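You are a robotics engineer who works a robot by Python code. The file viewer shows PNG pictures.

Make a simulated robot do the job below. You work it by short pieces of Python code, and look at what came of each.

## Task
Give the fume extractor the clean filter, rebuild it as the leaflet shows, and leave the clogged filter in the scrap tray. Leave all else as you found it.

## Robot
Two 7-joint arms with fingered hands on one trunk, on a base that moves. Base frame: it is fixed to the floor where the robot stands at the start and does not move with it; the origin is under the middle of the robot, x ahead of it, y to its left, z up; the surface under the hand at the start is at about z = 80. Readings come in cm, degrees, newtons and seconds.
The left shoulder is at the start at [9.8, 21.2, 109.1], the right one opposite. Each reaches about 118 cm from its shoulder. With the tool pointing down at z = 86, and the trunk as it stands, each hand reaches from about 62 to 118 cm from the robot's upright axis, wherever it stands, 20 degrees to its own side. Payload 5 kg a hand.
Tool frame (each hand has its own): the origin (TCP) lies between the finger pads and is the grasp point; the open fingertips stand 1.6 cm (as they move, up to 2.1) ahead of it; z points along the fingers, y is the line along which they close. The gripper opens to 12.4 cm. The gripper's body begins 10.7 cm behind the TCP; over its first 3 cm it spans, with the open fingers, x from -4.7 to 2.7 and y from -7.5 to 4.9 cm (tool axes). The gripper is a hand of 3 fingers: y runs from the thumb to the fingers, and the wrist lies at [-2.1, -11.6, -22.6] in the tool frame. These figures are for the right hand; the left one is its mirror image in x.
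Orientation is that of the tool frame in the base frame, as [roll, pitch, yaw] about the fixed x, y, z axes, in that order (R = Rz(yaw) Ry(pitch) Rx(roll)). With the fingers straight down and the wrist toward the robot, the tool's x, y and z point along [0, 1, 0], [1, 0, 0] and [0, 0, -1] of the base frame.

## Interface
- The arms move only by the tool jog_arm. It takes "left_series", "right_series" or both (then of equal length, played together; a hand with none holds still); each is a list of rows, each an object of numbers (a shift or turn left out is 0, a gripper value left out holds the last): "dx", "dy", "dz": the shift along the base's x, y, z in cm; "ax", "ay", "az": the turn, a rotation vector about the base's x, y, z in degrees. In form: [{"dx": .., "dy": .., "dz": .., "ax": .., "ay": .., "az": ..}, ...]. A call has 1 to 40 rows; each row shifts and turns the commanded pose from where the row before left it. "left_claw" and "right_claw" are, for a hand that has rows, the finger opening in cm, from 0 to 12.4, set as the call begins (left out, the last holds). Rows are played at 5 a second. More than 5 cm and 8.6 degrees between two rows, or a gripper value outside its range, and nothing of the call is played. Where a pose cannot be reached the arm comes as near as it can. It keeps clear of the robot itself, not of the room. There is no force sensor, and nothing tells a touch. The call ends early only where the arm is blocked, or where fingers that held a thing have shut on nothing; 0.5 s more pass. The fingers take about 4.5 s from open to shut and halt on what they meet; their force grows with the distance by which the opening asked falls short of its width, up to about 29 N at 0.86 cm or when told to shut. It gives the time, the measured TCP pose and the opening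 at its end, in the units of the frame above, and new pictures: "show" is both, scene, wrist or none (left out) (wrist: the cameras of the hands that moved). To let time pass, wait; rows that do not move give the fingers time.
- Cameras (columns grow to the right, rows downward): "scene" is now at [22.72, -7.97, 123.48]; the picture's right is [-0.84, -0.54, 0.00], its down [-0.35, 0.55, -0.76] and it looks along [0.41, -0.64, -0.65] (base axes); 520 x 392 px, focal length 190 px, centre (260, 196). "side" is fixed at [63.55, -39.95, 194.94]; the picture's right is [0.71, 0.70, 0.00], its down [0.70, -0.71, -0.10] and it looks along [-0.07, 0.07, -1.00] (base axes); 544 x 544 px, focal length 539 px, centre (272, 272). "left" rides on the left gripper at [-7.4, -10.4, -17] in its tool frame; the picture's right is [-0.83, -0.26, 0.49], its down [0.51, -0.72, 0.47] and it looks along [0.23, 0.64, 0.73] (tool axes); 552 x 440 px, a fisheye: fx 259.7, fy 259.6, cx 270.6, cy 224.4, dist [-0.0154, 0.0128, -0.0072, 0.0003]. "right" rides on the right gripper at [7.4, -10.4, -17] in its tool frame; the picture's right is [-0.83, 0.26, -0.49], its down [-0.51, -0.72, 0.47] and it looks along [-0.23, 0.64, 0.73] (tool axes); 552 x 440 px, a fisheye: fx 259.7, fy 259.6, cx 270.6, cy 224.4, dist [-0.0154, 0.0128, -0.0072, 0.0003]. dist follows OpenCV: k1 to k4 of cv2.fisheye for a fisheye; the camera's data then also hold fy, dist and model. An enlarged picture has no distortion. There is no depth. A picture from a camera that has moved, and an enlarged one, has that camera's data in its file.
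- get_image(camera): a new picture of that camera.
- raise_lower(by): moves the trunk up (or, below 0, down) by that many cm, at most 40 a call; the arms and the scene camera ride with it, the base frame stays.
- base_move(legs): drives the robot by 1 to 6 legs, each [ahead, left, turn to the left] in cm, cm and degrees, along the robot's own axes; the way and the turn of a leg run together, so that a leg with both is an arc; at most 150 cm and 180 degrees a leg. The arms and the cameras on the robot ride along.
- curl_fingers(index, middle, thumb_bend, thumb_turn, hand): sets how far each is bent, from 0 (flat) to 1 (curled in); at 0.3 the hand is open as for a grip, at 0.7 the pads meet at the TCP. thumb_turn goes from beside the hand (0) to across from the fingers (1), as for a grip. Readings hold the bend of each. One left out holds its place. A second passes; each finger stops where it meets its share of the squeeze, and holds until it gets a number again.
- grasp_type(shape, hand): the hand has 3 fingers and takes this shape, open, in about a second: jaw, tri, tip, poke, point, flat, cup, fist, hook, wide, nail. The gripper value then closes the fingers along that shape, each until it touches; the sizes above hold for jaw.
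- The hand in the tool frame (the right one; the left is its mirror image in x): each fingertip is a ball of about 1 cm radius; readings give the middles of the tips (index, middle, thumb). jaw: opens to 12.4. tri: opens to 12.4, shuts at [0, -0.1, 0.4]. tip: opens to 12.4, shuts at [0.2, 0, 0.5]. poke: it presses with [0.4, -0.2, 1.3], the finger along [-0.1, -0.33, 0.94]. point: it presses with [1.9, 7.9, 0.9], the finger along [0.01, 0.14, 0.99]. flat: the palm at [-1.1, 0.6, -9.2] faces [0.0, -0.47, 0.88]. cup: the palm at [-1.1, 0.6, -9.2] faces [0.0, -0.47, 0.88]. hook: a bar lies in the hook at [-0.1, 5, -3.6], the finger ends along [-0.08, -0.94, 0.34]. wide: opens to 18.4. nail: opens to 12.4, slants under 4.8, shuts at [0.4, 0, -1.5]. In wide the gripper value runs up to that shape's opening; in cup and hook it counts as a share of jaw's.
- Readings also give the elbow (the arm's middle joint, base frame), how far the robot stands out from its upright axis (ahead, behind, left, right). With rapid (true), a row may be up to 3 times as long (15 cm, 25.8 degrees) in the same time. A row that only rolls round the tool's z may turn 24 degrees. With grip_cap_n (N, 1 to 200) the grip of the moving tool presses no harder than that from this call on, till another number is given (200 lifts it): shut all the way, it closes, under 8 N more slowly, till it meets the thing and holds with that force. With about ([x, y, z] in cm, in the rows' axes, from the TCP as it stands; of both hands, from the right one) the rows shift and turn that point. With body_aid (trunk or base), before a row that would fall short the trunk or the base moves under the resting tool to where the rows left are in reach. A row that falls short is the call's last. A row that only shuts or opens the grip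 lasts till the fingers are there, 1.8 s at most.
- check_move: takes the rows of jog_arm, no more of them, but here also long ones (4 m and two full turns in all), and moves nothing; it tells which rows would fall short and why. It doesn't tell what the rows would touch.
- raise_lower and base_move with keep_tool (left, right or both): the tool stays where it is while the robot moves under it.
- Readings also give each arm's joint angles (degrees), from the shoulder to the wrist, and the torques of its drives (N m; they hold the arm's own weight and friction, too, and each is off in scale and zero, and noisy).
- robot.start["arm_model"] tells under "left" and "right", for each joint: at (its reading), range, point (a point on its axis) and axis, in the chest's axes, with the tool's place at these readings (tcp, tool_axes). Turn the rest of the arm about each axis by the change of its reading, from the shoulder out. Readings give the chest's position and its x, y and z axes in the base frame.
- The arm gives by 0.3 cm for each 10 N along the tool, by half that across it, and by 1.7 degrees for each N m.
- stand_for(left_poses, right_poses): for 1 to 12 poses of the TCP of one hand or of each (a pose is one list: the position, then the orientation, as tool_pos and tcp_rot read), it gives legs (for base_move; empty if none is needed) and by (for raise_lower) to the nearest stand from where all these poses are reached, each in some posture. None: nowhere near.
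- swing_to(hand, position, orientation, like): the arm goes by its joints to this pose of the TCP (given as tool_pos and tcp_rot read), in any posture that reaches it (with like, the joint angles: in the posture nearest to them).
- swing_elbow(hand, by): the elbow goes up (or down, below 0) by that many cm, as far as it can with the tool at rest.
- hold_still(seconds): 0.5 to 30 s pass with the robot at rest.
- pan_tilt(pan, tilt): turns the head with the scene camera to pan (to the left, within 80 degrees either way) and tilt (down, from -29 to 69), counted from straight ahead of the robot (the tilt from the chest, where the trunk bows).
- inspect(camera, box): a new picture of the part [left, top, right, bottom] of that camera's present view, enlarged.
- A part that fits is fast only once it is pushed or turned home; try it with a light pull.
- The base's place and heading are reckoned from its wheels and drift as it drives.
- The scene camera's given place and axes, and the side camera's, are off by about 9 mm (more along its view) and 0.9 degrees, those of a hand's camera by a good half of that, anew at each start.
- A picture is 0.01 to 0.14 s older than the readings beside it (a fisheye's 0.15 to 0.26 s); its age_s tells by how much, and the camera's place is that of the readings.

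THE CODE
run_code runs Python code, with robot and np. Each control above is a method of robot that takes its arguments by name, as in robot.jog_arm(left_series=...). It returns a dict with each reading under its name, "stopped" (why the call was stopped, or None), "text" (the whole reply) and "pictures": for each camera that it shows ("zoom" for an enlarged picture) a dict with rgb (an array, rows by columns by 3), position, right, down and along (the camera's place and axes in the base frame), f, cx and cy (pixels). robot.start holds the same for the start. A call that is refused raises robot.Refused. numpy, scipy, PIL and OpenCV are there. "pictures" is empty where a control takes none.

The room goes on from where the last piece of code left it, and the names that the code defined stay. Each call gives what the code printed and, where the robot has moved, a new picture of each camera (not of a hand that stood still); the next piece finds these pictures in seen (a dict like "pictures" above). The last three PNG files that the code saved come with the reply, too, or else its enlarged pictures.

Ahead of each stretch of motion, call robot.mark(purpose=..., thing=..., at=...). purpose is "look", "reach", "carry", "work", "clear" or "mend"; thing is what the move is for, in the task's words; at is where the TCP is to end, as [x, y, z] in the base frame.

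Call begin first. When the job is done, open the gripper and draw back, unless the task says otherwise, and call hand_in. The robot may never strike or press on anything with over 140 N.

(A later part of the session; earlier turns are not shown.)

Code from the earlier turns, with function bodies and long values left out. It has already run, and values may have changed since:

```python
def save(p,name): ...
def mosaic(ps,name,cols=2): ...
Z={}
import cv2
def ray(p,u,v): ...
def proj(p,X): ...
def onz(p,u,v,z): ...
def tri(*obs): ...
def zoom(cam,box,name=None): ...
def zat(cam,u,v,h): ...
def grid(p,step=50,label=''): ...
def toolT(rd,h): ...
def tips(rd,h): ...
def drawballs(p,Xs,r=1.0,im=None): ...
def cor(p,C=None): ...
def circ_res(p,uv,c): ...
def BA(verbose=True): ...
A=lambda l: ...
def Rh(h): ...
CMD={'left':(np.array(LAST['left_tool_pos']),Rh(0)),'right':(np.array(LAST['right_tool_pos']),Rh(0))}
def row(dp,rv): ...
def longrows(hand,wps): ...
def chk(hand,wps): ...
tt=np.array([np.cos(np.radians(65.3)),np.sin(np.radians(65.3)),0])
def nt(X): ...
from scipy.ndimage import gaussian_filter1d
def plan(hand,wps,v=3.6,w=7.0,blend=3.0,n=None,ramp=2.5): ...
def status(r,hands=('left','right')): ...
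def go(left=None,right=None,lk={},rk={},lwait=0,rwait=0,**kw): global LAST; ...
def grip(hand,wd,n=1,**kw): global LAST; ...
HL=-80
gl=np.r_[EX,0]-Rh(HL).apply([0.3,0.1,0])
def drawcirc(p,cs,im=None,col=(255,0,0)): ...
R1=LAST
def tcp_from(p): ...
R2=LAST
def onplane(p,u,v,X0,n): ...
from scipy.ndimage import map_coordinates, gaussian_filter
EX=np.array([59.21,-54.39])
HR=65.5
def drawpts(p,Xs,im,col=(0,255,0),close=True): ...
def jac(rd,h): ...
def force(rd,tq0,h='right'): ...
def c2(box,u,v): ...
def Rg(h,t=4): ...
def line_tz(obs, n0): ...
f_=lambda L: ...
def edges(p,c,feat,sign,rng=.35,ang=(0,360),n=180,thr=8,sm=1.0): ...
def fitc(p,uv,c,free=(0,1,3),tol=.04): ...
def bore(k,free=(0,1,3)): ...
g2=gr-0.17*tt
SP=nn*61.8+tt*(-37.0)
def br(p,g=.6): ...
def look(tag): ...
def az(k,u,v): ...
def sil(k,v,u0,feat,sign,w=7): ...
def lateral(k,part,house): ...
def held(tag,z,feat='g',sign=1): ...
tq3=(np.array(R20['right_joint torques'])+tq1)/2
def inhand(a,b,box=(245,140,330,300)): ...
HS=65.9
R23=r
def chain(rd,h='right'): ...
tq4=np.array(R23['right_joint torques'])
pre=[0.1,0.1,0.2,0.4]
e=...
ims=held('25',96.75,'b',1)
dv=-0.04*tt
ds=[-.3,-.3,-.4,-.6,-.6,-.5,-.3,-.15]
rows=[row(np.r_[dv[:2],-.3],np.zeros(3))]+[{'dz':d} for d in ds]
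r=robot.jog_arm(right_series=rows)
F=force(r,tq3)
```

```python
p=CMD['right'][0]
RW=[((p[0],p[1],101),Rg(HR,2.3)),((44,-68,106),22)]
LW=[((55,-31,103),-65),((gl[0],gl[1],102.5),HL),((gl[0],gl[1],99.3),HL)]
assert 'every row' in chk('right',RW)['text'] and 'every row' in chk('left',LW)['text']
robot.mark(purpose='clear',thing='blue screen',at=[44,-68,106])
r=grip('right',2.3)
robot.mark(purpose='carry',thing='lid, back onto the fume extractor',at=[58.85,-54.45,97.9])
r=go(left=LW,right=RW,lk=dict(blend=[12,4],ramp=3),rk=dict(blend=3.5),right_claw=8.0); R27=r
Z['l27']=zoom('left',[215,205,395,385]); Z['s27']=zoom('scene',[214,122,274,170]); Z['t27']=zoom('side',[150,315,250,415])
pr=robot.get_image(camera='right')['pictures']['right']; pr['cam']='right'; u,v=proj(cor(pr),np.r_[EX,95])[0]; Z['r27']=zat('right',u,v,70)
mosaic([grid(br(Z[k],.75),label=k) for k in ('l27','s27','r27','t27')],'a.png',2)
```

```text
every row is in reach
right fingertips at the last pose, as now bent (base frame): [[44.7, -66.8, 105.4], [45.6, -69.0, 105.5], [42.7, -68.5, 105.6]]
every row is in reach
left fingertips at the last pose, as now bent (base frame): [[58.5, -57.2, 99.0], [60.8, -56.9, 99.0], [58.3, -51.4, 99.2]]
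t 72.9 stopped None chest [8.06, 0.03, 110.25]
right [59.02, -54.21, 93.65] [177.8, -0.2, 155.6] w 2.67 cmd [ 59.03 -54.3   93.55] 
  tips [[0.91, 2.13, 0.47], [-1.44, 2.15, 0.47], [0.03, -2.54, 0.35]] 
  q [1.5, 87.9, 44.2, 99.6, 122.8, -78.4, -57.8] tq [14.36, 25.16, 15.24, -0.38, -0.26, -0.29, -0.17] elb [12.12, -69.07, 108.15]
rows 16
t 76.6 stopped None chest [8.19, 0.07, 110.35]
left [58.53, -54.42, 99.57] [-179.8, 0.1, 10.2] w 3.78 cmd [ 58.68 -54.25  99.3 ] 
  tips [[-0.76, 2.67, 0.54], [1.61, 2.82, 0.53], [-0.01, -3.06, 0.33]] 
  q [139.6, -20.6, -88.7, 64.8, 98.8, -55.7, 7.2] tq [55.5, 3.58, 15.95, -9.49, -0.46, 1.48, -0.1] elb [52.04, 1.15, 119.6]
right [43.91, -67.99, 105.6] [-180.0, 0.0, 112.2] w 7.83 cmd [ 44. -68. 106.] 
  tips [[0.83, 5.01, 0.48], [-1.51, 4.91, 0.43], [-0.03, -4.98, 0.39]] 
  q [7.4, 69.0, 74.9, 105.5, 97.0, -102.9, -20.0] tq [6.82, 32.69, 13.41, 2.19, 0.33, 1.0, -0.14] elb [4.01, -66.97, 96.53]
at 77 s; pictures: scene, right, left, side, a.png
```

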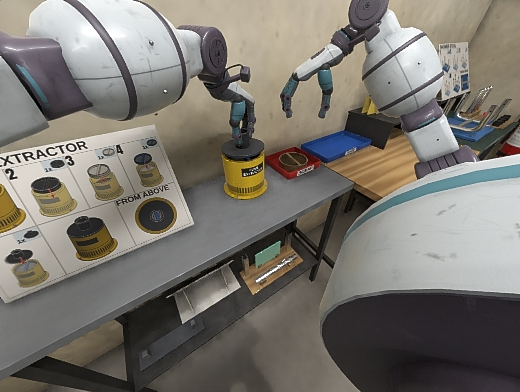

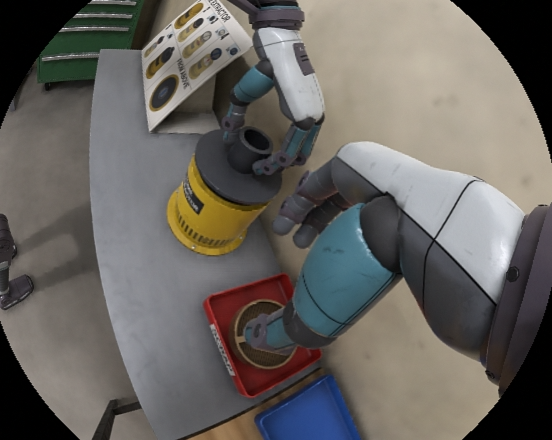

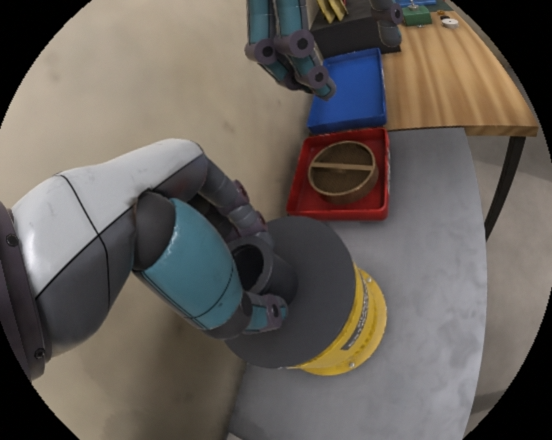

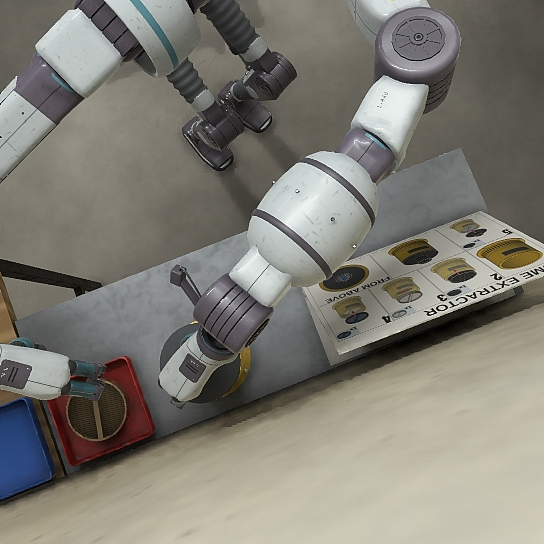

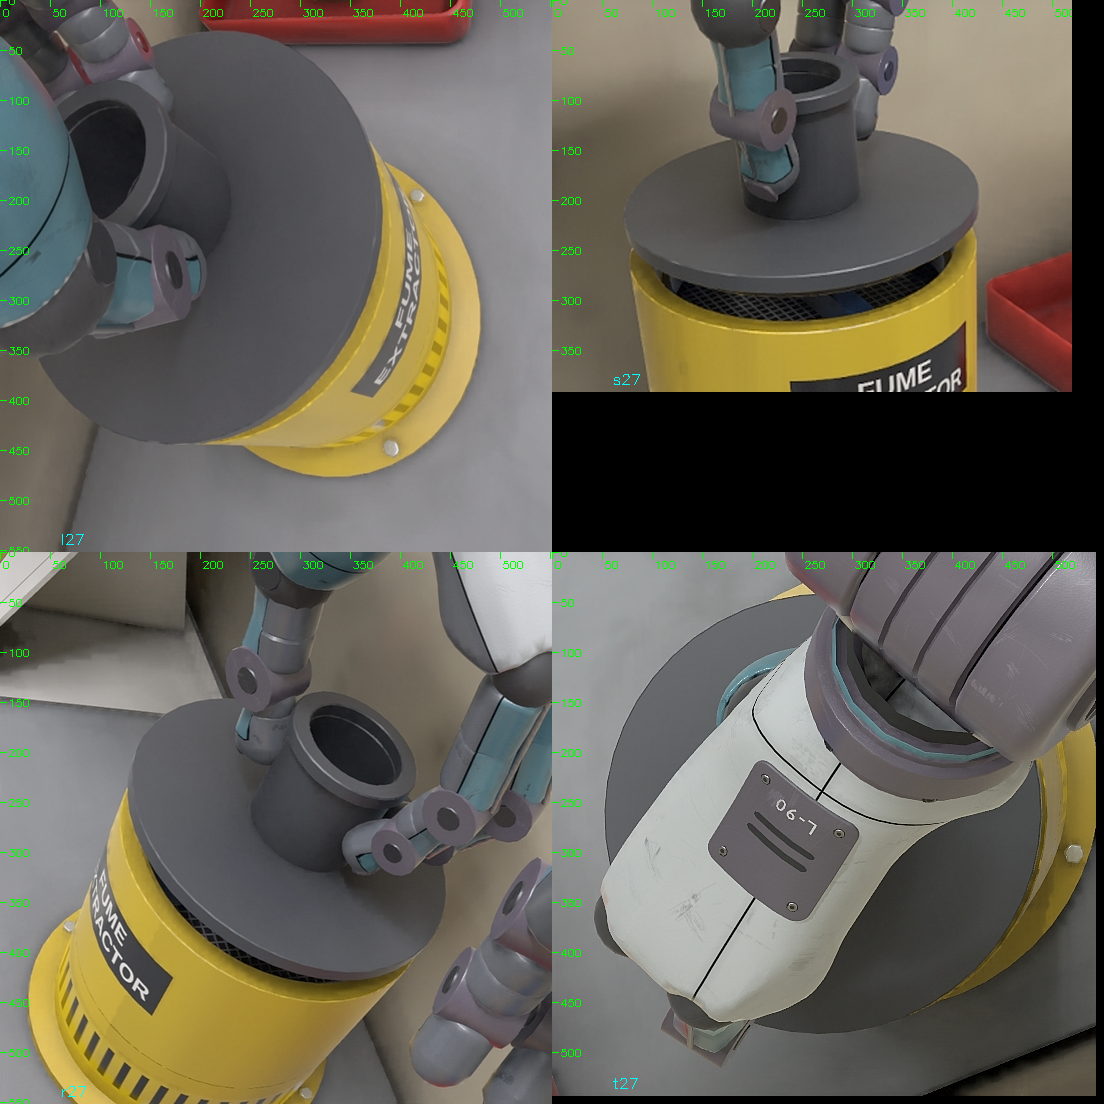

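```python
b=bore('t16')[0]
def lidfit(k,z,pts):
    c,_=fitc(Z[k],A(pts),np.r_[b[:2],z,7.17]); uv=edges(Z[k],c,'r',1,rng=.2,thr=3); c,u=fitc(Z[k],uv,c); return c,u
c,u=lidfit('t27',96.9,[(53,260),(283,481),(491,260),(248,43),(117,108)]); print('now',c-b,c[3],len(u))
c0,u=lidfit('t_ext',95.27,[(60,290),(254,92),(448,290),(254,486),(117,428),(116,152)]); print('start',c0-b,c0[3],len(u))
for k,L in (('l2',[(386,449),(414,186)]),('l27',[(391,447),(417,195)]),('l3',[(407,449),(429,211)])):
    print(k,tcp_from(Z[k])[1],[onz(cor(Z[k]),u+.5,v+.5,80.9) for u,v in L])
lateral('s27',[(218,73,'g',-1),(195,426,'g',-1)],[(275,80,'y',1),(260,424,'y',-1)])
print(fitc(Z['s27'],A([(250,276),(251,276)]),c,free=(2,))[0], fitc(Z['s27'],A([(250,334),(251,334)]),np.r_[b[:2],94.5,7.17],free=(2,))[0])
```

```text
now [-0.2   0.1   2.4   0.94] 7.190589558496825 87
start [0.02 0.02 0.77 0.96] 7.205637940590221 155
l2 [ 58.82 -54.66  97.87] [array([ 56.92, -46.79,  80.9 ]), array([ 52.05, -57.8 ,  80.9 ])]
l27 [ 58.71 -54.64  99.45] [array([ 56.84, -46.73,  80.9 ]), array([ 52.02, -57.7 ,  80.9 ])]
l3 [ 58.71 -54.45 102.74] [array([ 56.84, -46.59,  80.9 ]), array([ 51.95, -57.66,  80.9 ])]
s27 radii 7.231375043018966 7.187523894330589 offset -0.23182252892028862 along n,t [0.44 0.9  0.  ]
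[ 58.94 -54.32  97.04   7.19] [ 59.14 -54.42  94.48   7.17]
at 77 s; pictures: none, as the robot has not moved
```

```python
def extreme(k,c,side,feat,sign):
    q=cor(Z[k]); d=c[:2]-q['position'][:2]; m=np.degrees(np.arctan2(d[1],d[0])); off=90+np.degrees(np.arcsin(c[3]/np.linalg.norm(d)))
    a=m+side*off; uv=edges(Z[k],c,feat,sign,rng=.45,ang=(a-3,a+3),n=7,thr=.5)
    return np.median([az(k,*x) for x in uv]),uv
ims=[]
for k,fs in (('s27',(('y',1),('y',1))),('r27',(('g',1),('y',1)))):
    q=cor(Z[k]); D=np.linalg.norm(EX-q['position'][:2]); im=br(Z[k],.6).copy(); res=[]
    for c_,ff in ((np.r_[EX,96.65,7.17],fs),(np.r_[EX,93.8,7.17],(('y',-1),('y',-1)))):
        aa=[]
        for s_,f_ in zip((1,-1),ff):
            a,uv=extreme(k,c_,s_,*f_); aa.append(a)
            for x in uv: im[int(x[1]),int(x[0])]=(255,0,0)
        res.append(np.mean(aa)); print(k,'r',D*np.sin((aa[0]-aa[1])/2))
    print(k,'offset',D*(res[0]-res[1]),'along',np.array([-np.sin(res[1]),np.cos(res[1])]))
    ims.append(cv2.resize(im[100:400,50:480],None,fx=2,fy=2,interpolation=cv2.INTER_NEAREST))
mosaic(ims,'a.png',1)
```

```text
s27 r 7.194497120945504
s27 r 7.180004859564657
s27 offset -0.08111253967005795 along [0.78 0.63]
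r27 r 7.199266260498597
r27 r 7.174667531873115
r27 offset 0.13012493119735835 along [-0.37  0.93]
at 77 s; pictures: a.png
```

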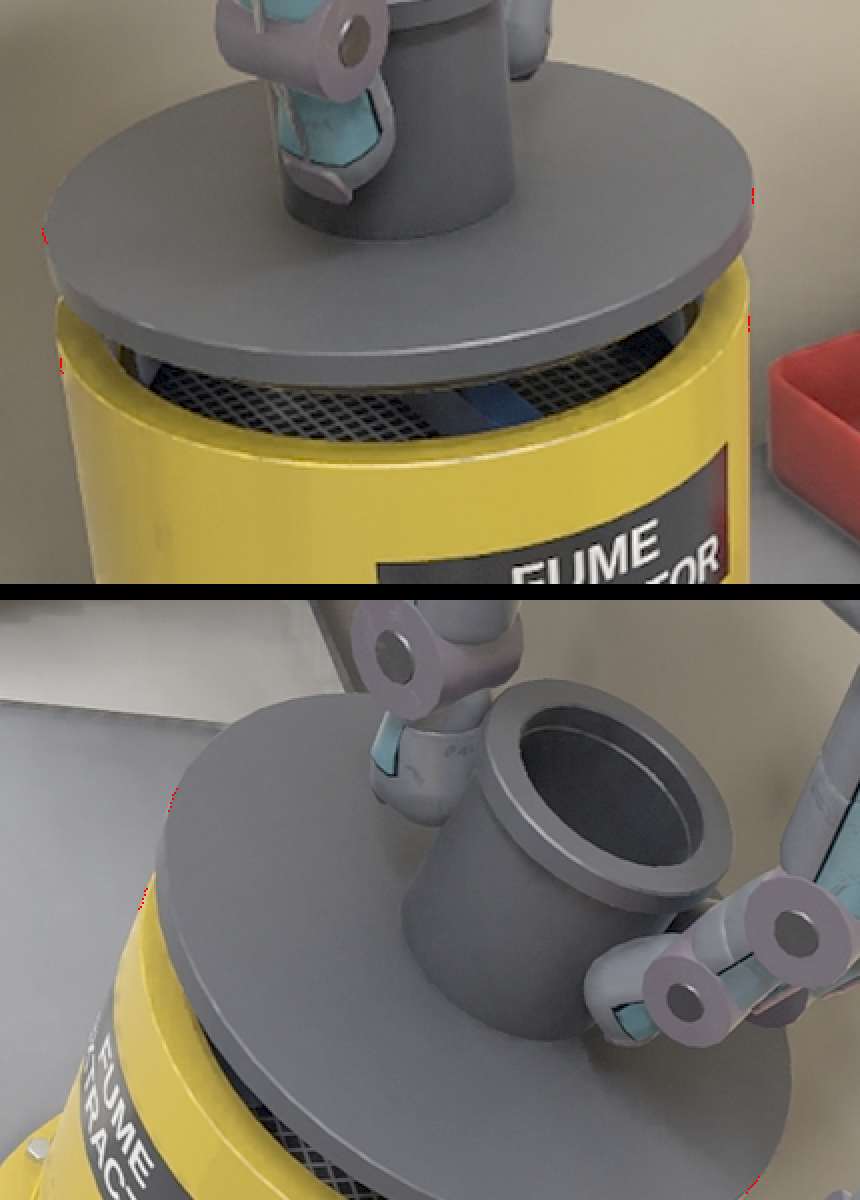

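```python
tqL=np.array(R27['left_joint torques'])
robot.mark(purpose='work',thing='lid, pressed home on the fume extractor',at=[58.85,-54.5,97.85])
ds=[-.25,-.35,-.45,-.4,-.25,-.15]
rows=[{'dx':.19,'dy':-.08,'dz':-.15}]+[{'dz':d} for d in ds]
r=robot.jog_arm(left_series=rows); CMD['left']=(CMD['left'][0]+[.19,-.08,-.15+sum(ds)],CMD['left'][1]); LAST=r; status(r,['left']); R28=r
print(force(r,tqL,'left'))
Z['l28']=zoom('left',[215,205,395,385]); Z['s28']=zoom('scene',[205,105,285,185]); Z['t28']=zoom('side',[150,315,250,415]); Z['r28']=zat('right',u_r:=proj(cor(pr),np.r_[EX,95])[0][0],proj(cor(pr),np.r_[EX,95])[0][1],70)
mosaic([grid(br(Z[k],.75),label=k) for k in ('l28','s28','r28','l2','s2','t28')],'a.png',3)
```

```text
t 78.1 stopped None chest [8.09, -0.1, 110.39]
left [58.77, -54.58, 98.0] [180.0, 0.0, 10.3] w 3.83 cmd [ 58.87 -54.33  97.3 ] 
  tips [[-0.81, 2.6, 0.55], [1.61, 2.82, 0.53], [-0.01, -3.06, 0.33]] 
  q [138.2, -20.6, -89.4, 65.1, 97.5, -54.7, 7.4] tq [47.85, 2.63, 12.41, -9.19, -0.87, 0.5, -0.31] elb [52.02, 0.87, 118.71]
(array([-1.4 ,  1.12, 10.51]), array([0.4 , 0.5 , 0.76]), array([-7.65, -0.95, -3.54,  0.3 , -0.41, -0.98, -0.21]))
at 78 s; pictures: scene, left, side, a.png
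```

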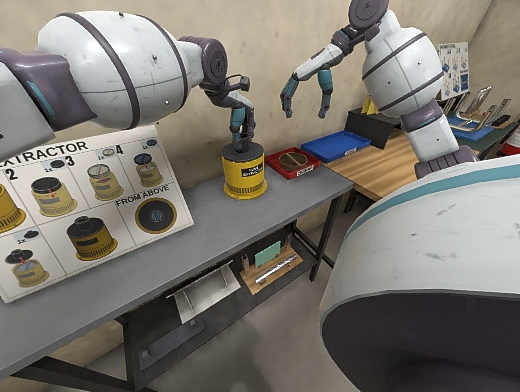

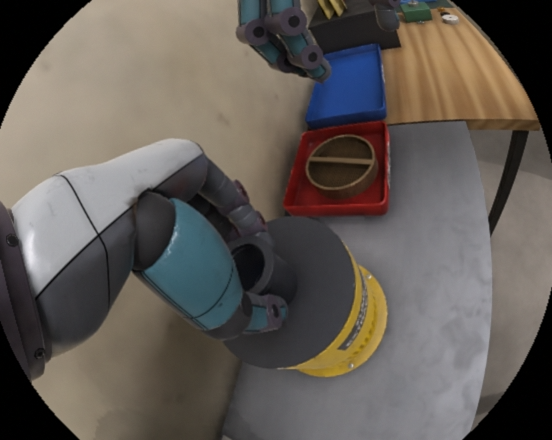

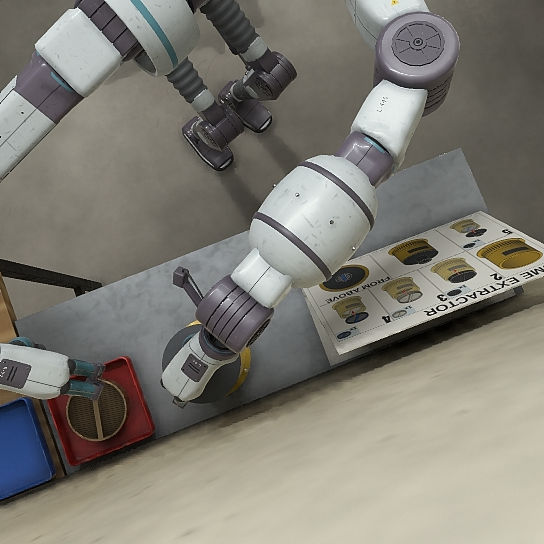

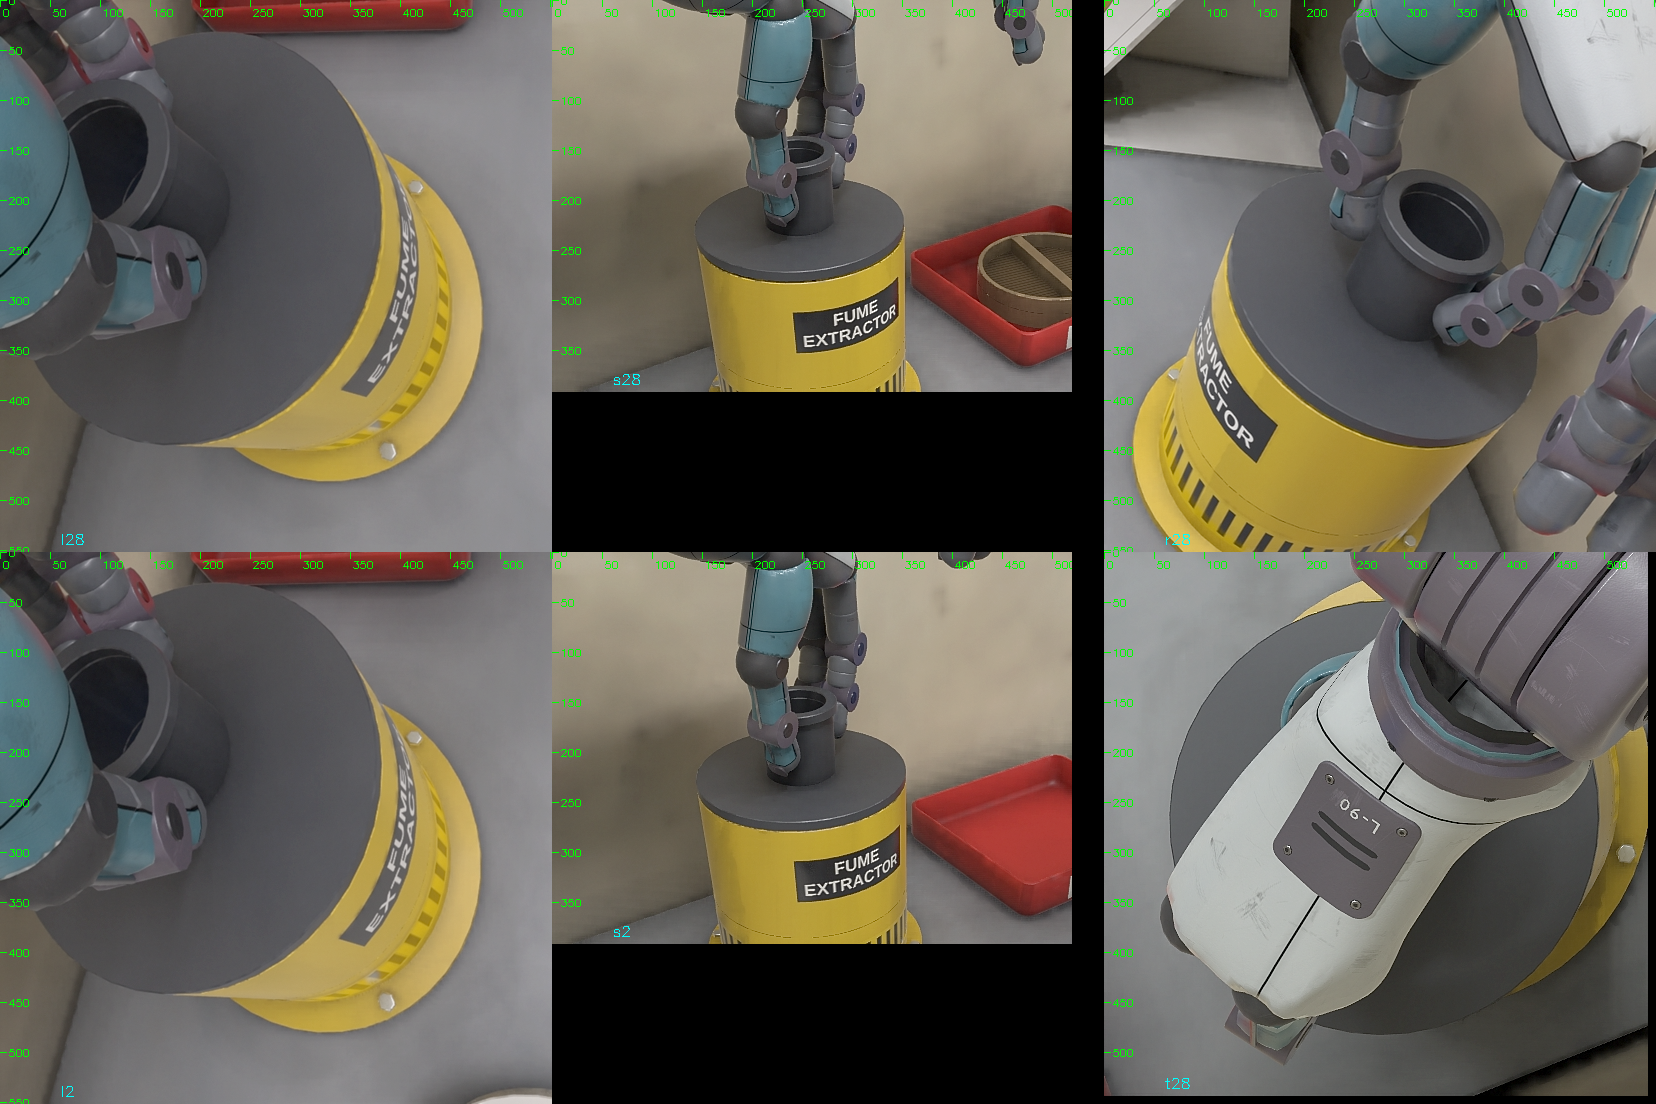

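```python
p=CMD['left'][0].copy()
robot.mark(purpose='clear',thing='lid of the fume extractor',at=[58,-22,106])
r=robot.jog_arm(left_series=[{'dz':.2},{'dz':.2}]+[{'dx':0}]*4,left_claw=7.6); CMD['left']=(p+[0,0,.4],CMD['left'][1]); status(r,['left'])
assert r['left_width']>6.5
r=go(left=[((p[0],p[1],106),HL),((56.5,-34,106),-66),((58,-22,106),-58)],lk=dict(blend=[4,8]),left_claw=8.5); R29=r
Z['t29']=zoom('side',[150,305,260,415]); Z['s29']=zoom('scene',[205,125,285,205]); Z['t29t']=zoom('side',[30,340,170,480]); Z['s29t']=zoom('scene',[260,125,375,195])
mosaic([grid(Z[k],label=k) for k in ('t29','s29','s29t','t_ext','s_ext','s_tray')],'a.png',3)
```

```text
t 79.7 stopped None chest [8.15, 0.01, 110.45]
left [59.04, -54.6, 97.91] [-179.7, -0.1, 10.2] w 7.37 cmd [ 58.87 -54.33  97.7 ] 
  tips [[-0.88, 4.7, 0.48], [1.61, 4.74, 0.42], [-0.03, -4.87, 0.28]] 
  q [138.1, -20.6, -89.3, 64.9, 97.6, -55.0, 7.3] tq [53.93, 1.95, 15.51, -9.38, -0.34, 1.29, -0.07] elb [52.29, 0.9, 118.27]
rows 13
t 82.7 stopped None chest [8.25, -0.06, 110.22]
left [58.25, -22.17, 106.35] [179.9, -0.1, 31.8] w 8.37 cmd [ 58. -22. 106.] 
  tips [[-0.92, 5.22, 0.48], [1.64, 5.27, 0.5], [0.03, -5.31, 0.34]] 
  q [151.4, 18.7, -91.4, 110.9, 92.0, -57.9, 40.2] tq [51.83, -0.59, 15.49, -13.09, -0.79, 1.22, -0.24] elb [51.51, 32.82, 128.82]
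at 83 s; pictures: scene, left, side, a.png
```

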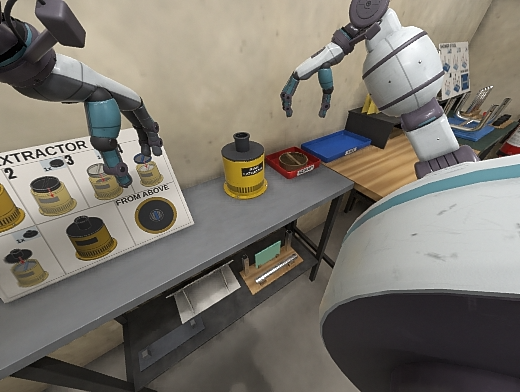

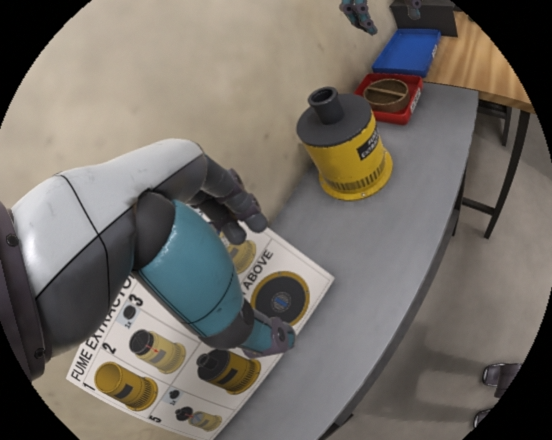

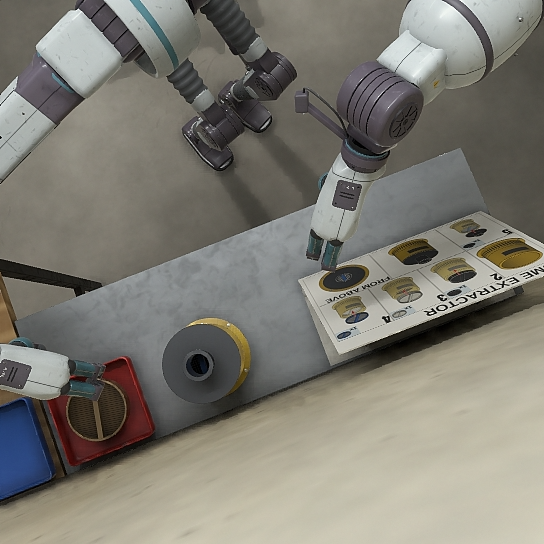

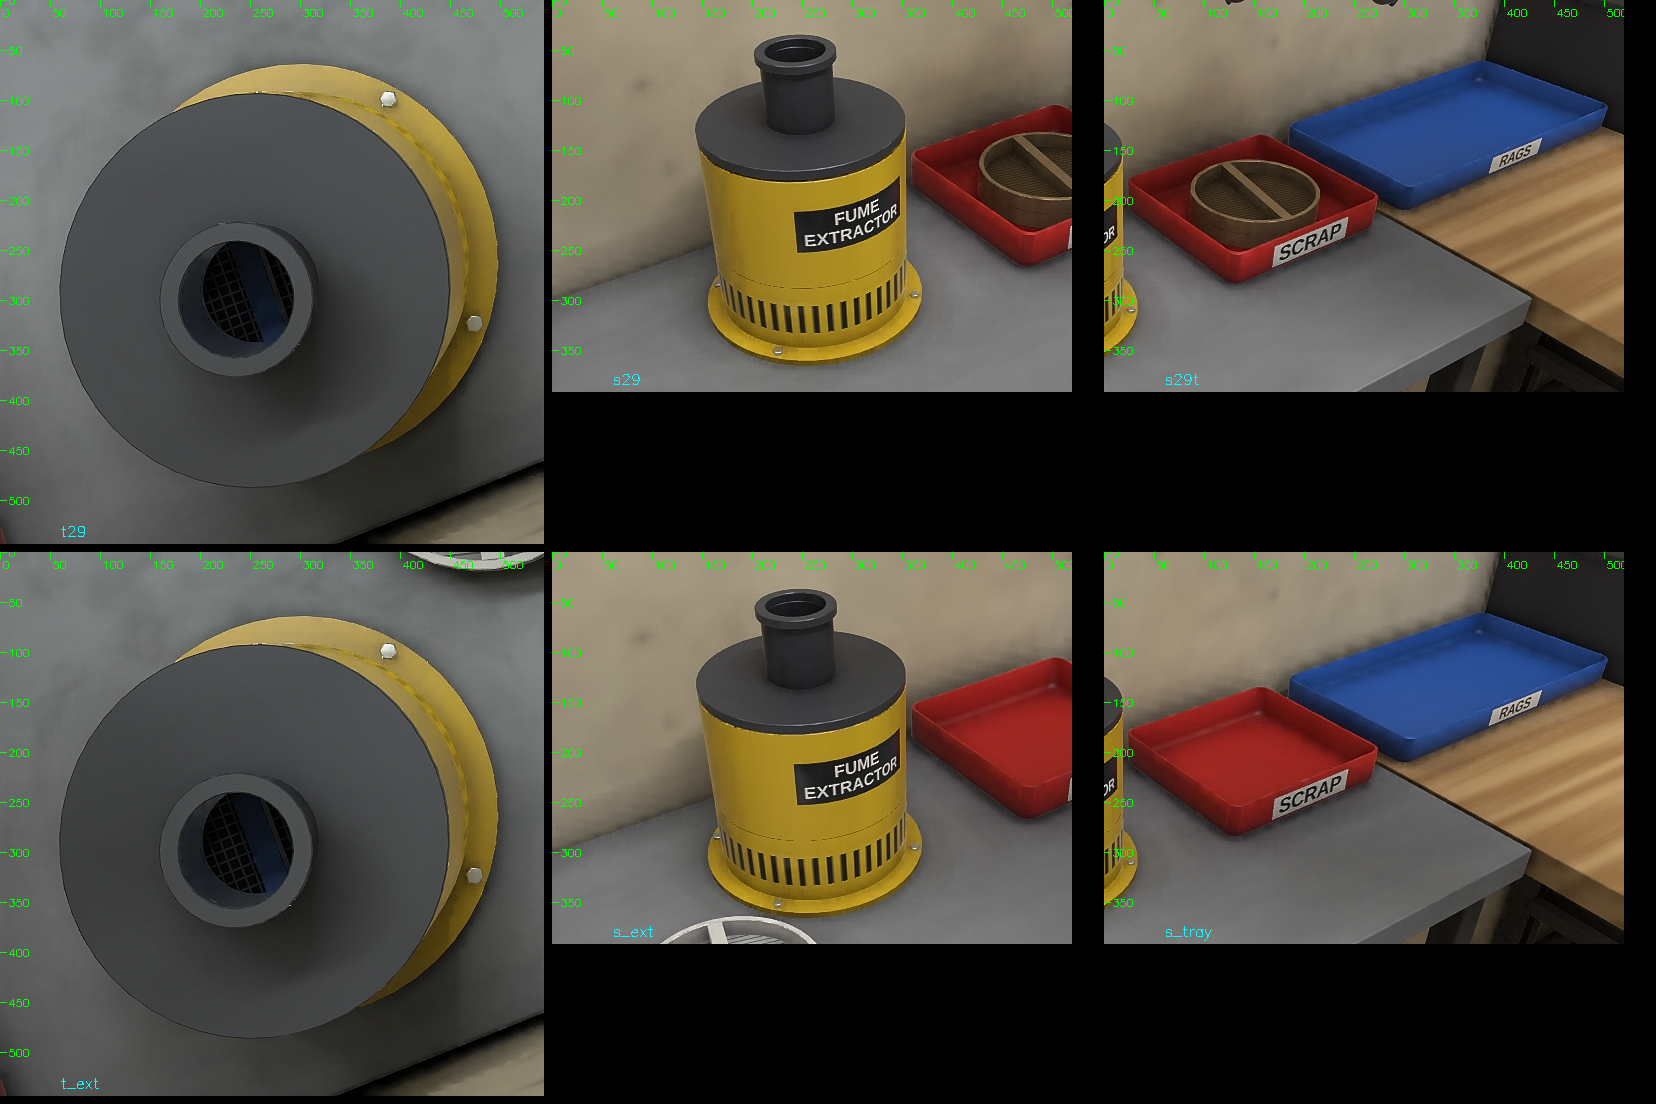

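```python
def shift(a,b,box):
    g=lambda k:gaussian_filter(cv2.cvtColor(Z[k]['rgb'],cv2.COLOR_RGB2GRAY).astype(np.float32),.8)
    T=g(a)[box[1]:box[3],box[0]:box[2]]; I=g(b)[box[1]-6:box[3]+6,box[0]-6:box[2]+6]
    m=cv2.matchTemplate(I,T,cv2.TM_CCOEFF_NORMED); j,i=np.unravel_index(m.argmax(),m.shape)
    s=lambda a,b,c:.5*(a-c)/(a-2*b+c)
    return np.array([i-6+s(*m[j,i-1:i+2]),j-6+s(*m[j-1:j+2,i])])
for nm,box in (('spigot',(198,30,292,85)),('lid left',(138,95,185,140)),('lid right',(315,80,358,122)),('label',(238,195,345,255)),('vents',(175,290,340,365))):
    print(nm,shift('s_ext','s29',box))
for X in ([59.2,-54.4,100],[59.2,-54.4,95.2],[53,-51,91],[55,-49,82]):
    print(X,proj(cor(Z['s29']),np.array(X))-proj(cor(Z['s_ext']),np.array(X)))
print('side',shift('t_ext','t29',(150,212,325,385)),shift('t_ext','t29',(370,80,410,112)))
Z['y1']=zoom('scene',[219,142,251,168]); Z['y2']=zoom('scene',[238,140,270,166]); Z['y3']=zoom('left',[290,80,385,175]); Z['y4']=zat('right',*proj(cor(pr),np.r_[EX,95])[0],70)
print('right',[shift('r28','y4',b_) for b_ in ((300,175,395,265),(130,290,220,420),(95,330,175,460))])
mosaic([grid(br(Z[k],.7)) for k in ('y1','y2','y3','y4')],'a.png',2)
```

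```text
spigot [-0.7  -2.25]
lid left [-0.85 -1.81]
lid right [-0.35 -1.69]
label [-0.04 -0.39]
vents [ 0.07 -0.32]
[59.2, -54.4, 100] [[-0.   -0.82]]
[59.2, -54.4, 95.2] [[ 0.01 -0.73]]
[53, -51, 91] [[ 0.05 -0.68]]
[55, -49, 82] [[ 0.04 -0.54]]
side [0.4  0.89] [-0.05 -0.  ]
right [array([-0.42,  0.14]), array([-1.05,  0.09]), array([-0.79,  0.22])]
at 83 s; pictures: a.png
```

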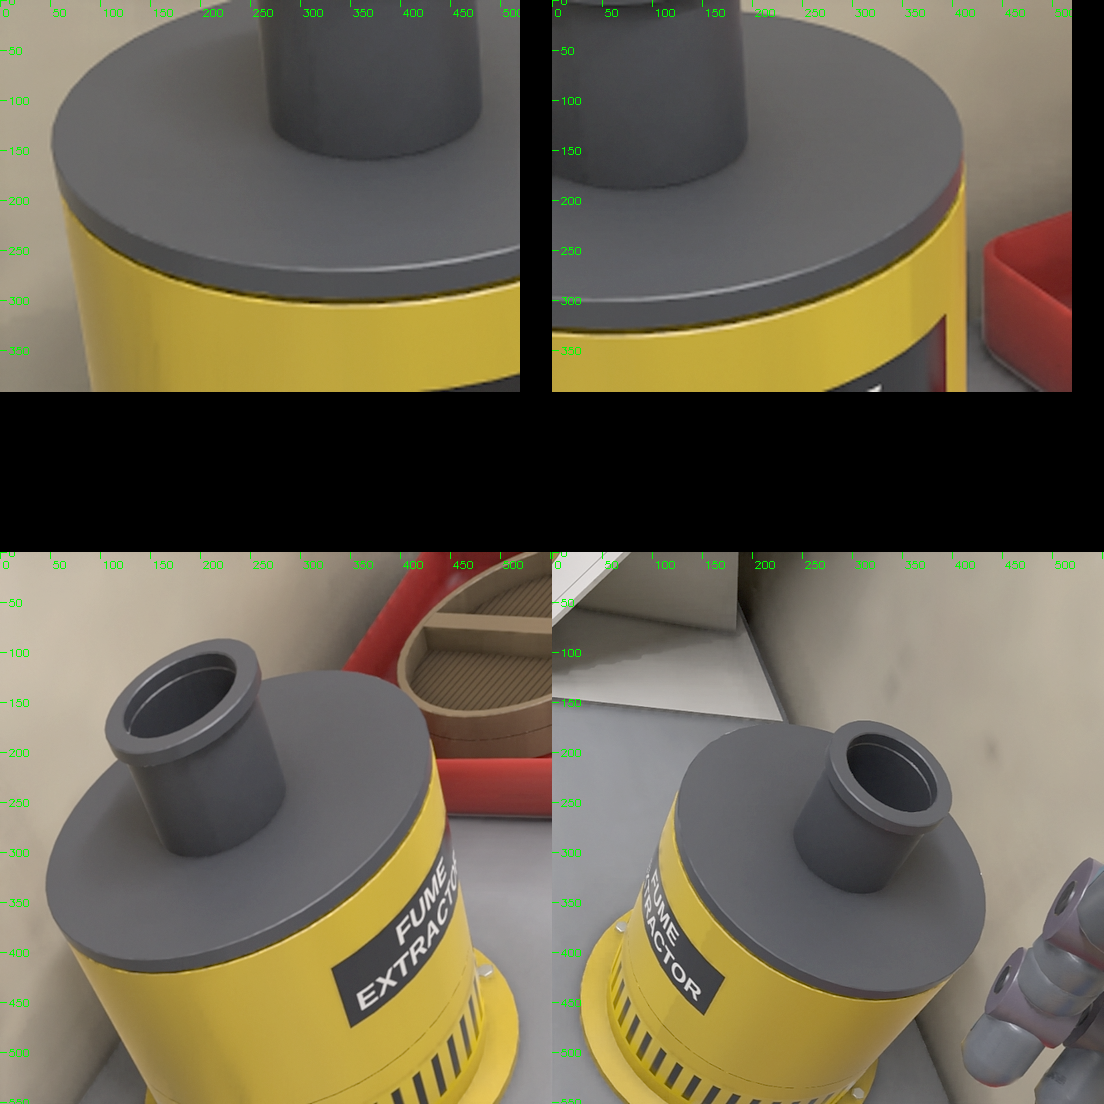

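```python
ims=[cv2.resize(br(Z[k],.7)[y:y+70,135:365],None,fx=4,fy=4,interpolation=cv2.INTER_CUBIC) for k,y in (('s_ext',122),('s2',220),('s28',220),('s29',122))]
mosaic(ims,'a.png',1)
for k,y in (('s_ext',0),('s2',98),('s28',98),('s29',0)):
    print(k,Z[k]['rgb'][y+168:y+188,238:256,0].mean(1).round().astype(int))
print('s2->s28',[shift('s2','s28',b_) for b_ in ((138,193,185,238),(315,178,358,220),(238,293,345,353))])
ims=[cv2.resize(br(Z[k],.6)[y0:y0+230,20:480],None,fx=1.7,fy=1.7,interpolation=cv2.INTER_CUBIC) for k,y0 in (('s11b',70),('s23b',70),('l11b',195),('l23b',195),('s9',135),('s26',135))]
mosaic(ims,'b.png',2)
mosaic([cv2.resize(br(Z['s_rim'],.5)[100:300,20:480],None,fx=2,fy=2,interpolation=cv2.INTER_CUBIC)],'c.png',1)
```

```text
s_ext [ 62  61  61  57  93 113  43  49  50  50  51  51  51  49 126 183 169 171 172 171]
s2 [ 57  56  52 101 101  42  48  50  50  50  50  50  49 141 205 165 169 170 170 170]
s28 [ 58  58  60  58  58 126  74  43  49  50  49  49  49  51  55  34  70 238 178 166]
s29 [ 63  60 108  73  44  49  49  49  49  49  50  56  23  54 222 183 166 169 170 170]
s2->s28 [array([-1.48,  1.84]), array([-1.89,  1.95]), array([-1.2 ,  3.09])]
at 83 s; pictures: a.png, b.png, c.png
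```

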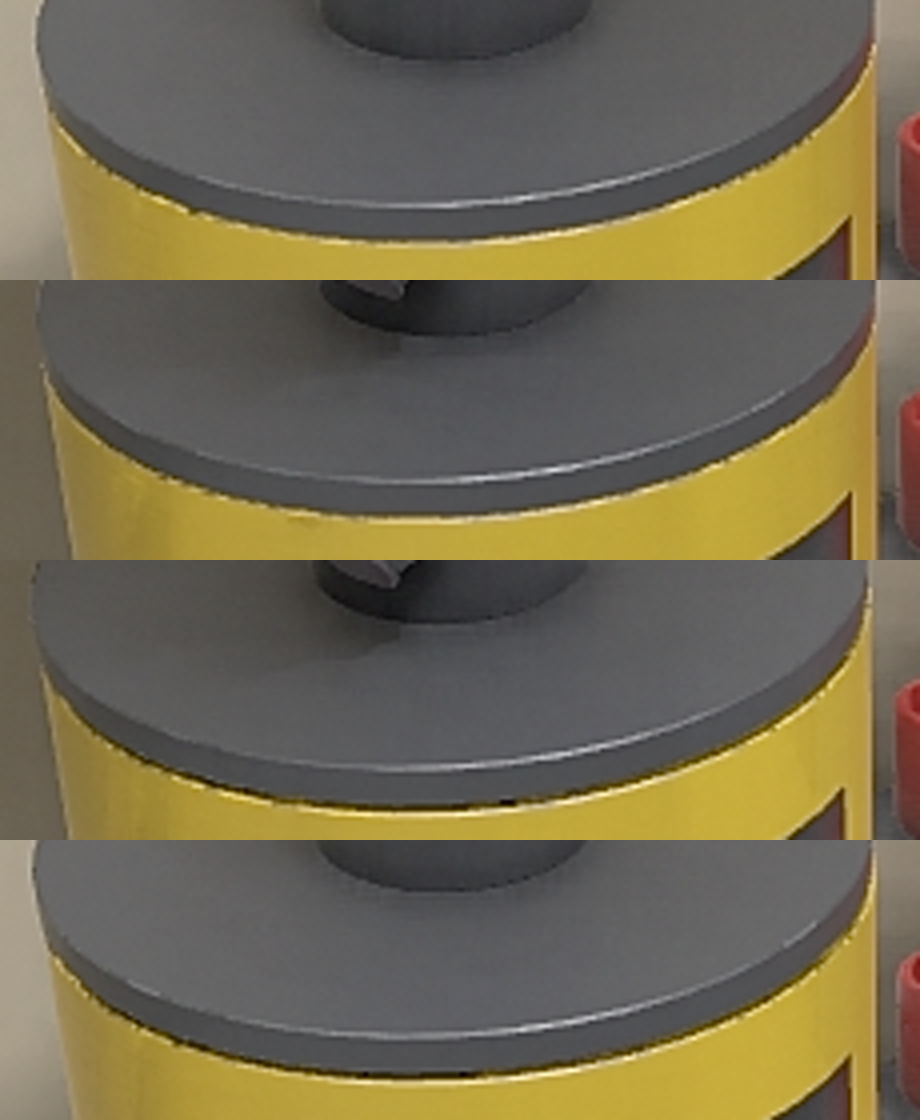

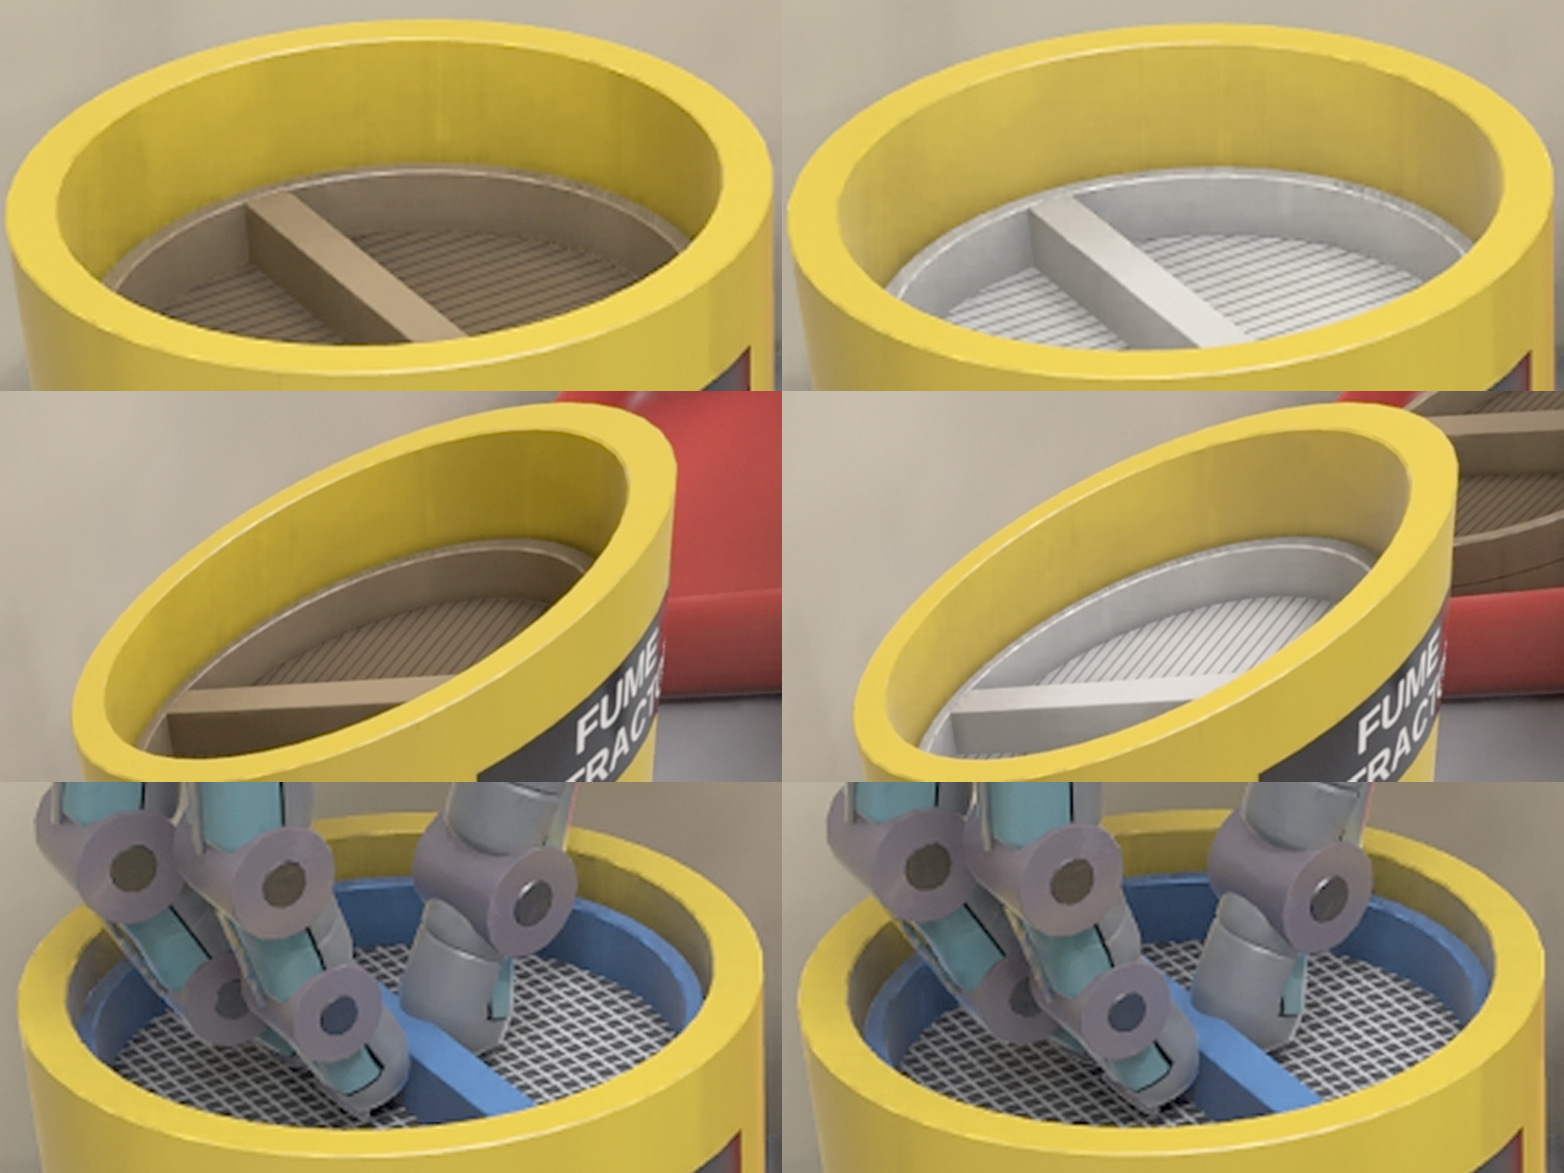

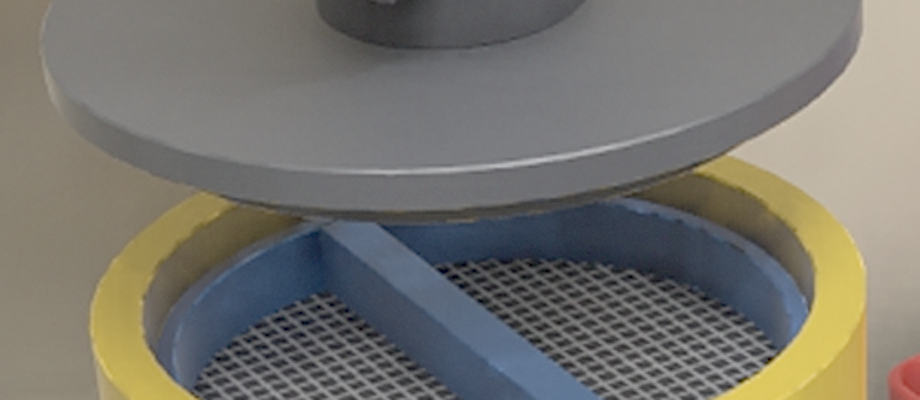

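```python
def vedge(k,u,v0,ch,sign,w=5):
    im=Z[k]['rgb'].astype(float)[...,ch]; s=gaussian_filter1d(im[:,u-2:u+3].mean(1),.9); g=np.gradient(s)*sign; i=v0-w+g[v0-w:v0+w].argmax(); a,b_,c=g[i-1:i+2]; return i+.5*(a-c)/(a-2*b_+c)
for nm,u,v,ch,s in (('far left',198,84,0,-1),('far left2',180,92,0,-1),('far right',296,80,0,-1),('far right2',315,85,0,-1),('spigot top',244,36,0,-1),('label top',250,212,0,-1),('flange',260,364,0,-1)):
    print(nm,round(vedge('s29',u,v,ch,s)-vedge('s_ext',u,v,ch,s),2))
for k in ('s_ext','s29'):
    s=Z[k]['rgb'][166:178,240:252,1].astype(float).mean(1); s=np.maximum(s-62,0); print(k,'near top edge',166+(s*np.arange(12)).sum()/s.sum())
print('in hand l2->l3',[shift('l2','l3',b_) for b_ in ((95,75,185,200),(50,370,160,450),(170,100,240,260))])
print('in hand l2->l28',[shift('l2','l28',b_) for b_ in ((95,75,185,200),(50,370,160,450),(170,100,240,260))])
print(R2['left_joint torques'],R1['left_joint torques'])
```

```text
far left -2.23
far left2 -2.42
far right -1.89
far right2 -1.86
spigot top -2.33
label top -0.44
flange -0.17
s_ext near top edge 172.72373188405797
s29 near top edge 170.06879606879608
Traceback (most recent call last):
  File "code49", line 8, in <module>
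    print('in hand l2->l3',[shift('l2','l3',b_) for b_ in ((95,75,185,200),(50,370,160,450),(170,100,240,260))])
                            ~~~~~^^^^^^^^^^^^^^
  File "code47", line 7, in shift
    return np.array([i-6+s(*m[j,i-1:i+2]),j-6+s(*m[j-1:j+2,i])])
                         ~^^^^^^^^^^^^^^^
TypeError: shift.<locals>.<lambda>() missing 1 required positional argument: 'c'
at 83 s; pictures: none, as the robot has not moved
```

```python
def seam(tag):
    Z['s'+tag]=p=zoom('scene',[205,125,285,205])
    a=shift('s_ext','s'+tag,(238,195,345,255)); 
    s=p['rgb'][164:180,240:252,1].astype(float).mean(1); s=np.maximum(s-np.median(s[:4])-6,0); s[np.argmax(s[:13])+2:]=0
    e=164+(s*np.arange(16)).sum()/s.sum()
    print(tag,'label',a,'edge',round(e,2),'lid above start (cm)',round((172.72+a[1]-e)/14.5,3))
    return p
q=np.array([58.80,-54.30])
robot.mark(purpose='reach',thing='lid, to press it fully home',at=[58.85,-54.5,97.2])
r=go(left=[((56.5,-34,105),-68),((q[0],q[1],105),HL),((q[0],q[1],103),HL)],lk=dict(blend=[8,2]),left_claw=8.0)
print(tips(r,'left')[:,:2]-EX, np.linalg.norm(tips(r,'left')[:,:2]-EX,axis=1))
assert np.linalg.norm(np.array(r['left_tool_pos'][:2])-[58.85,-54.5])<.5
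r=go(left=[((q[0],q[1],97.05),HL)],lk=dict(v=2.5)); tqL=np.array(r['left_joint torques'])
r=grip('left',0,grip_cap_n=20); print(force(r,tqL,'left'))
seam('30')
robot.mark(purpose='work',thing='lid, pressed home on the fume extractor',at=[58.85,-54.5,97.0])
r=go(left=[((q[0],q[1],96.0),HL)],lk=dict(n=4)); print(force(r,tqL,'left')); R31=r
seam('31')
Z['y5']=zoom('scene',[219,142,251,168]); Z['y6']=zat('right',*proj(cor(pr),np.r_[EX,95])[0],70)
mosaic([grid(br(Z[k],.7)) for k in ('s30','s31','y5','y6')],'a.png',2)
```

```text
rows 12
t 85.5 stopped None chest [8.2, 0.08, 110.32]
left [59.0, -54.56, 103.21] [-179.8, 0.0, 10.1] w 7.87 cmd [ 58.8 -54.3 103. ] 
  tips [[-0.9, 4.87, 0.42], [1.61, 4.98, 0.43], [0.04, -4.98, 0.29]] 
  q [141.6, -21.2, -86.2, 62.5, 100.5, -58.3, 5.7] tq [52.97, 3.72, 15.19, -10.21, -0.5, 1.32, -0.15] elb [51.19, 0.43, 121.14]
[[-0.24 -5.12]
 [ 2.25 -4.79]
 [-1.04  4.74]] [5.13 5.29 4.85]
rows 5
t 86.8 stopped None chest [8.17, -0.0, 110.24]
left [58.87, -54.45, 97.41] [-179.9, -0.1, 10.2] w 7.87 cmd [ 58.8  -54.3   97.05] 
  tips [[-0.9, 4.87, 0.42], [1.61, 4.98, 0.43], [0.04, -4.98, 0.29]] 
  q [138.4, -20.7, -90.1, 65.1, 98.0, -54.2, 7.4] tq [53.1, 3.09, 15.31, -9.47, -0.56, 1.36, -0.12] elb [52.38, 0.7, 118.22]
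t 89.1 stopped None chest [8.15, 0.01, 110.24]
left [58.83, -54.43, 97.4] [-179.9, 0.0, 10.1] w 3.9 cmd [ 58.8  -54.3   97.05] 
  tips [[-0.75, 2.6, 0.52], [1.57, 2.78, 0.5], [0.03, -3.21, 0.34]] 
  q [138.4, -20.6, -90.1, 65.2, 98.0, -54.2, 7.4] tq [53.55, 2.9, 16.22, -10.46, -0.37, 1.47, -0.18] elb [52.41, 0.85, 118.42]
(array([ 0.03, -0.23, -1.36]), array([0.4 , 0.5 , 0.76]), array([ 0.45, -0.19,  0.91, -0.99,  0.19,  0.11, -0.06]))
30 label [ 0.19 -0.74] edge 170.0 lid above start (cm) 0.136
rows 4
t 90.0 stopped None chest [8.05, -0.02, 110.2]
left [58.87, -54.5, 97.0] [179.9, -0.1, 10.1] w 3.85 cmd [ 58.8 -54.3  96. ] 
  tips [[-0.75, 2.6, 0.52], [1.48, 2.63, 0.37], [0.03, -3.21, 0.34]] 
  q [138.1, -20.6, -90.1, 65.2, 97.6, -54.0, 7.5] tq [41.51, 0.87, 9.23, -7.59, -0.51, -0.39, -0.46] elb [52.46, 0.71, 118.41]
(array([-0.  ,  0.72, 16.5 ]), array([0.4 , 0.5 , 0.76]), array([-11.59,  -2.22,  -6.08,   1.88,   0.05,  -1.75,  -0.34]))
31 label [-0.31 -0.24] edge 170.77 lid above start (cm) 0.118
at 90 s; pictures: scene, left, side, a.png
```

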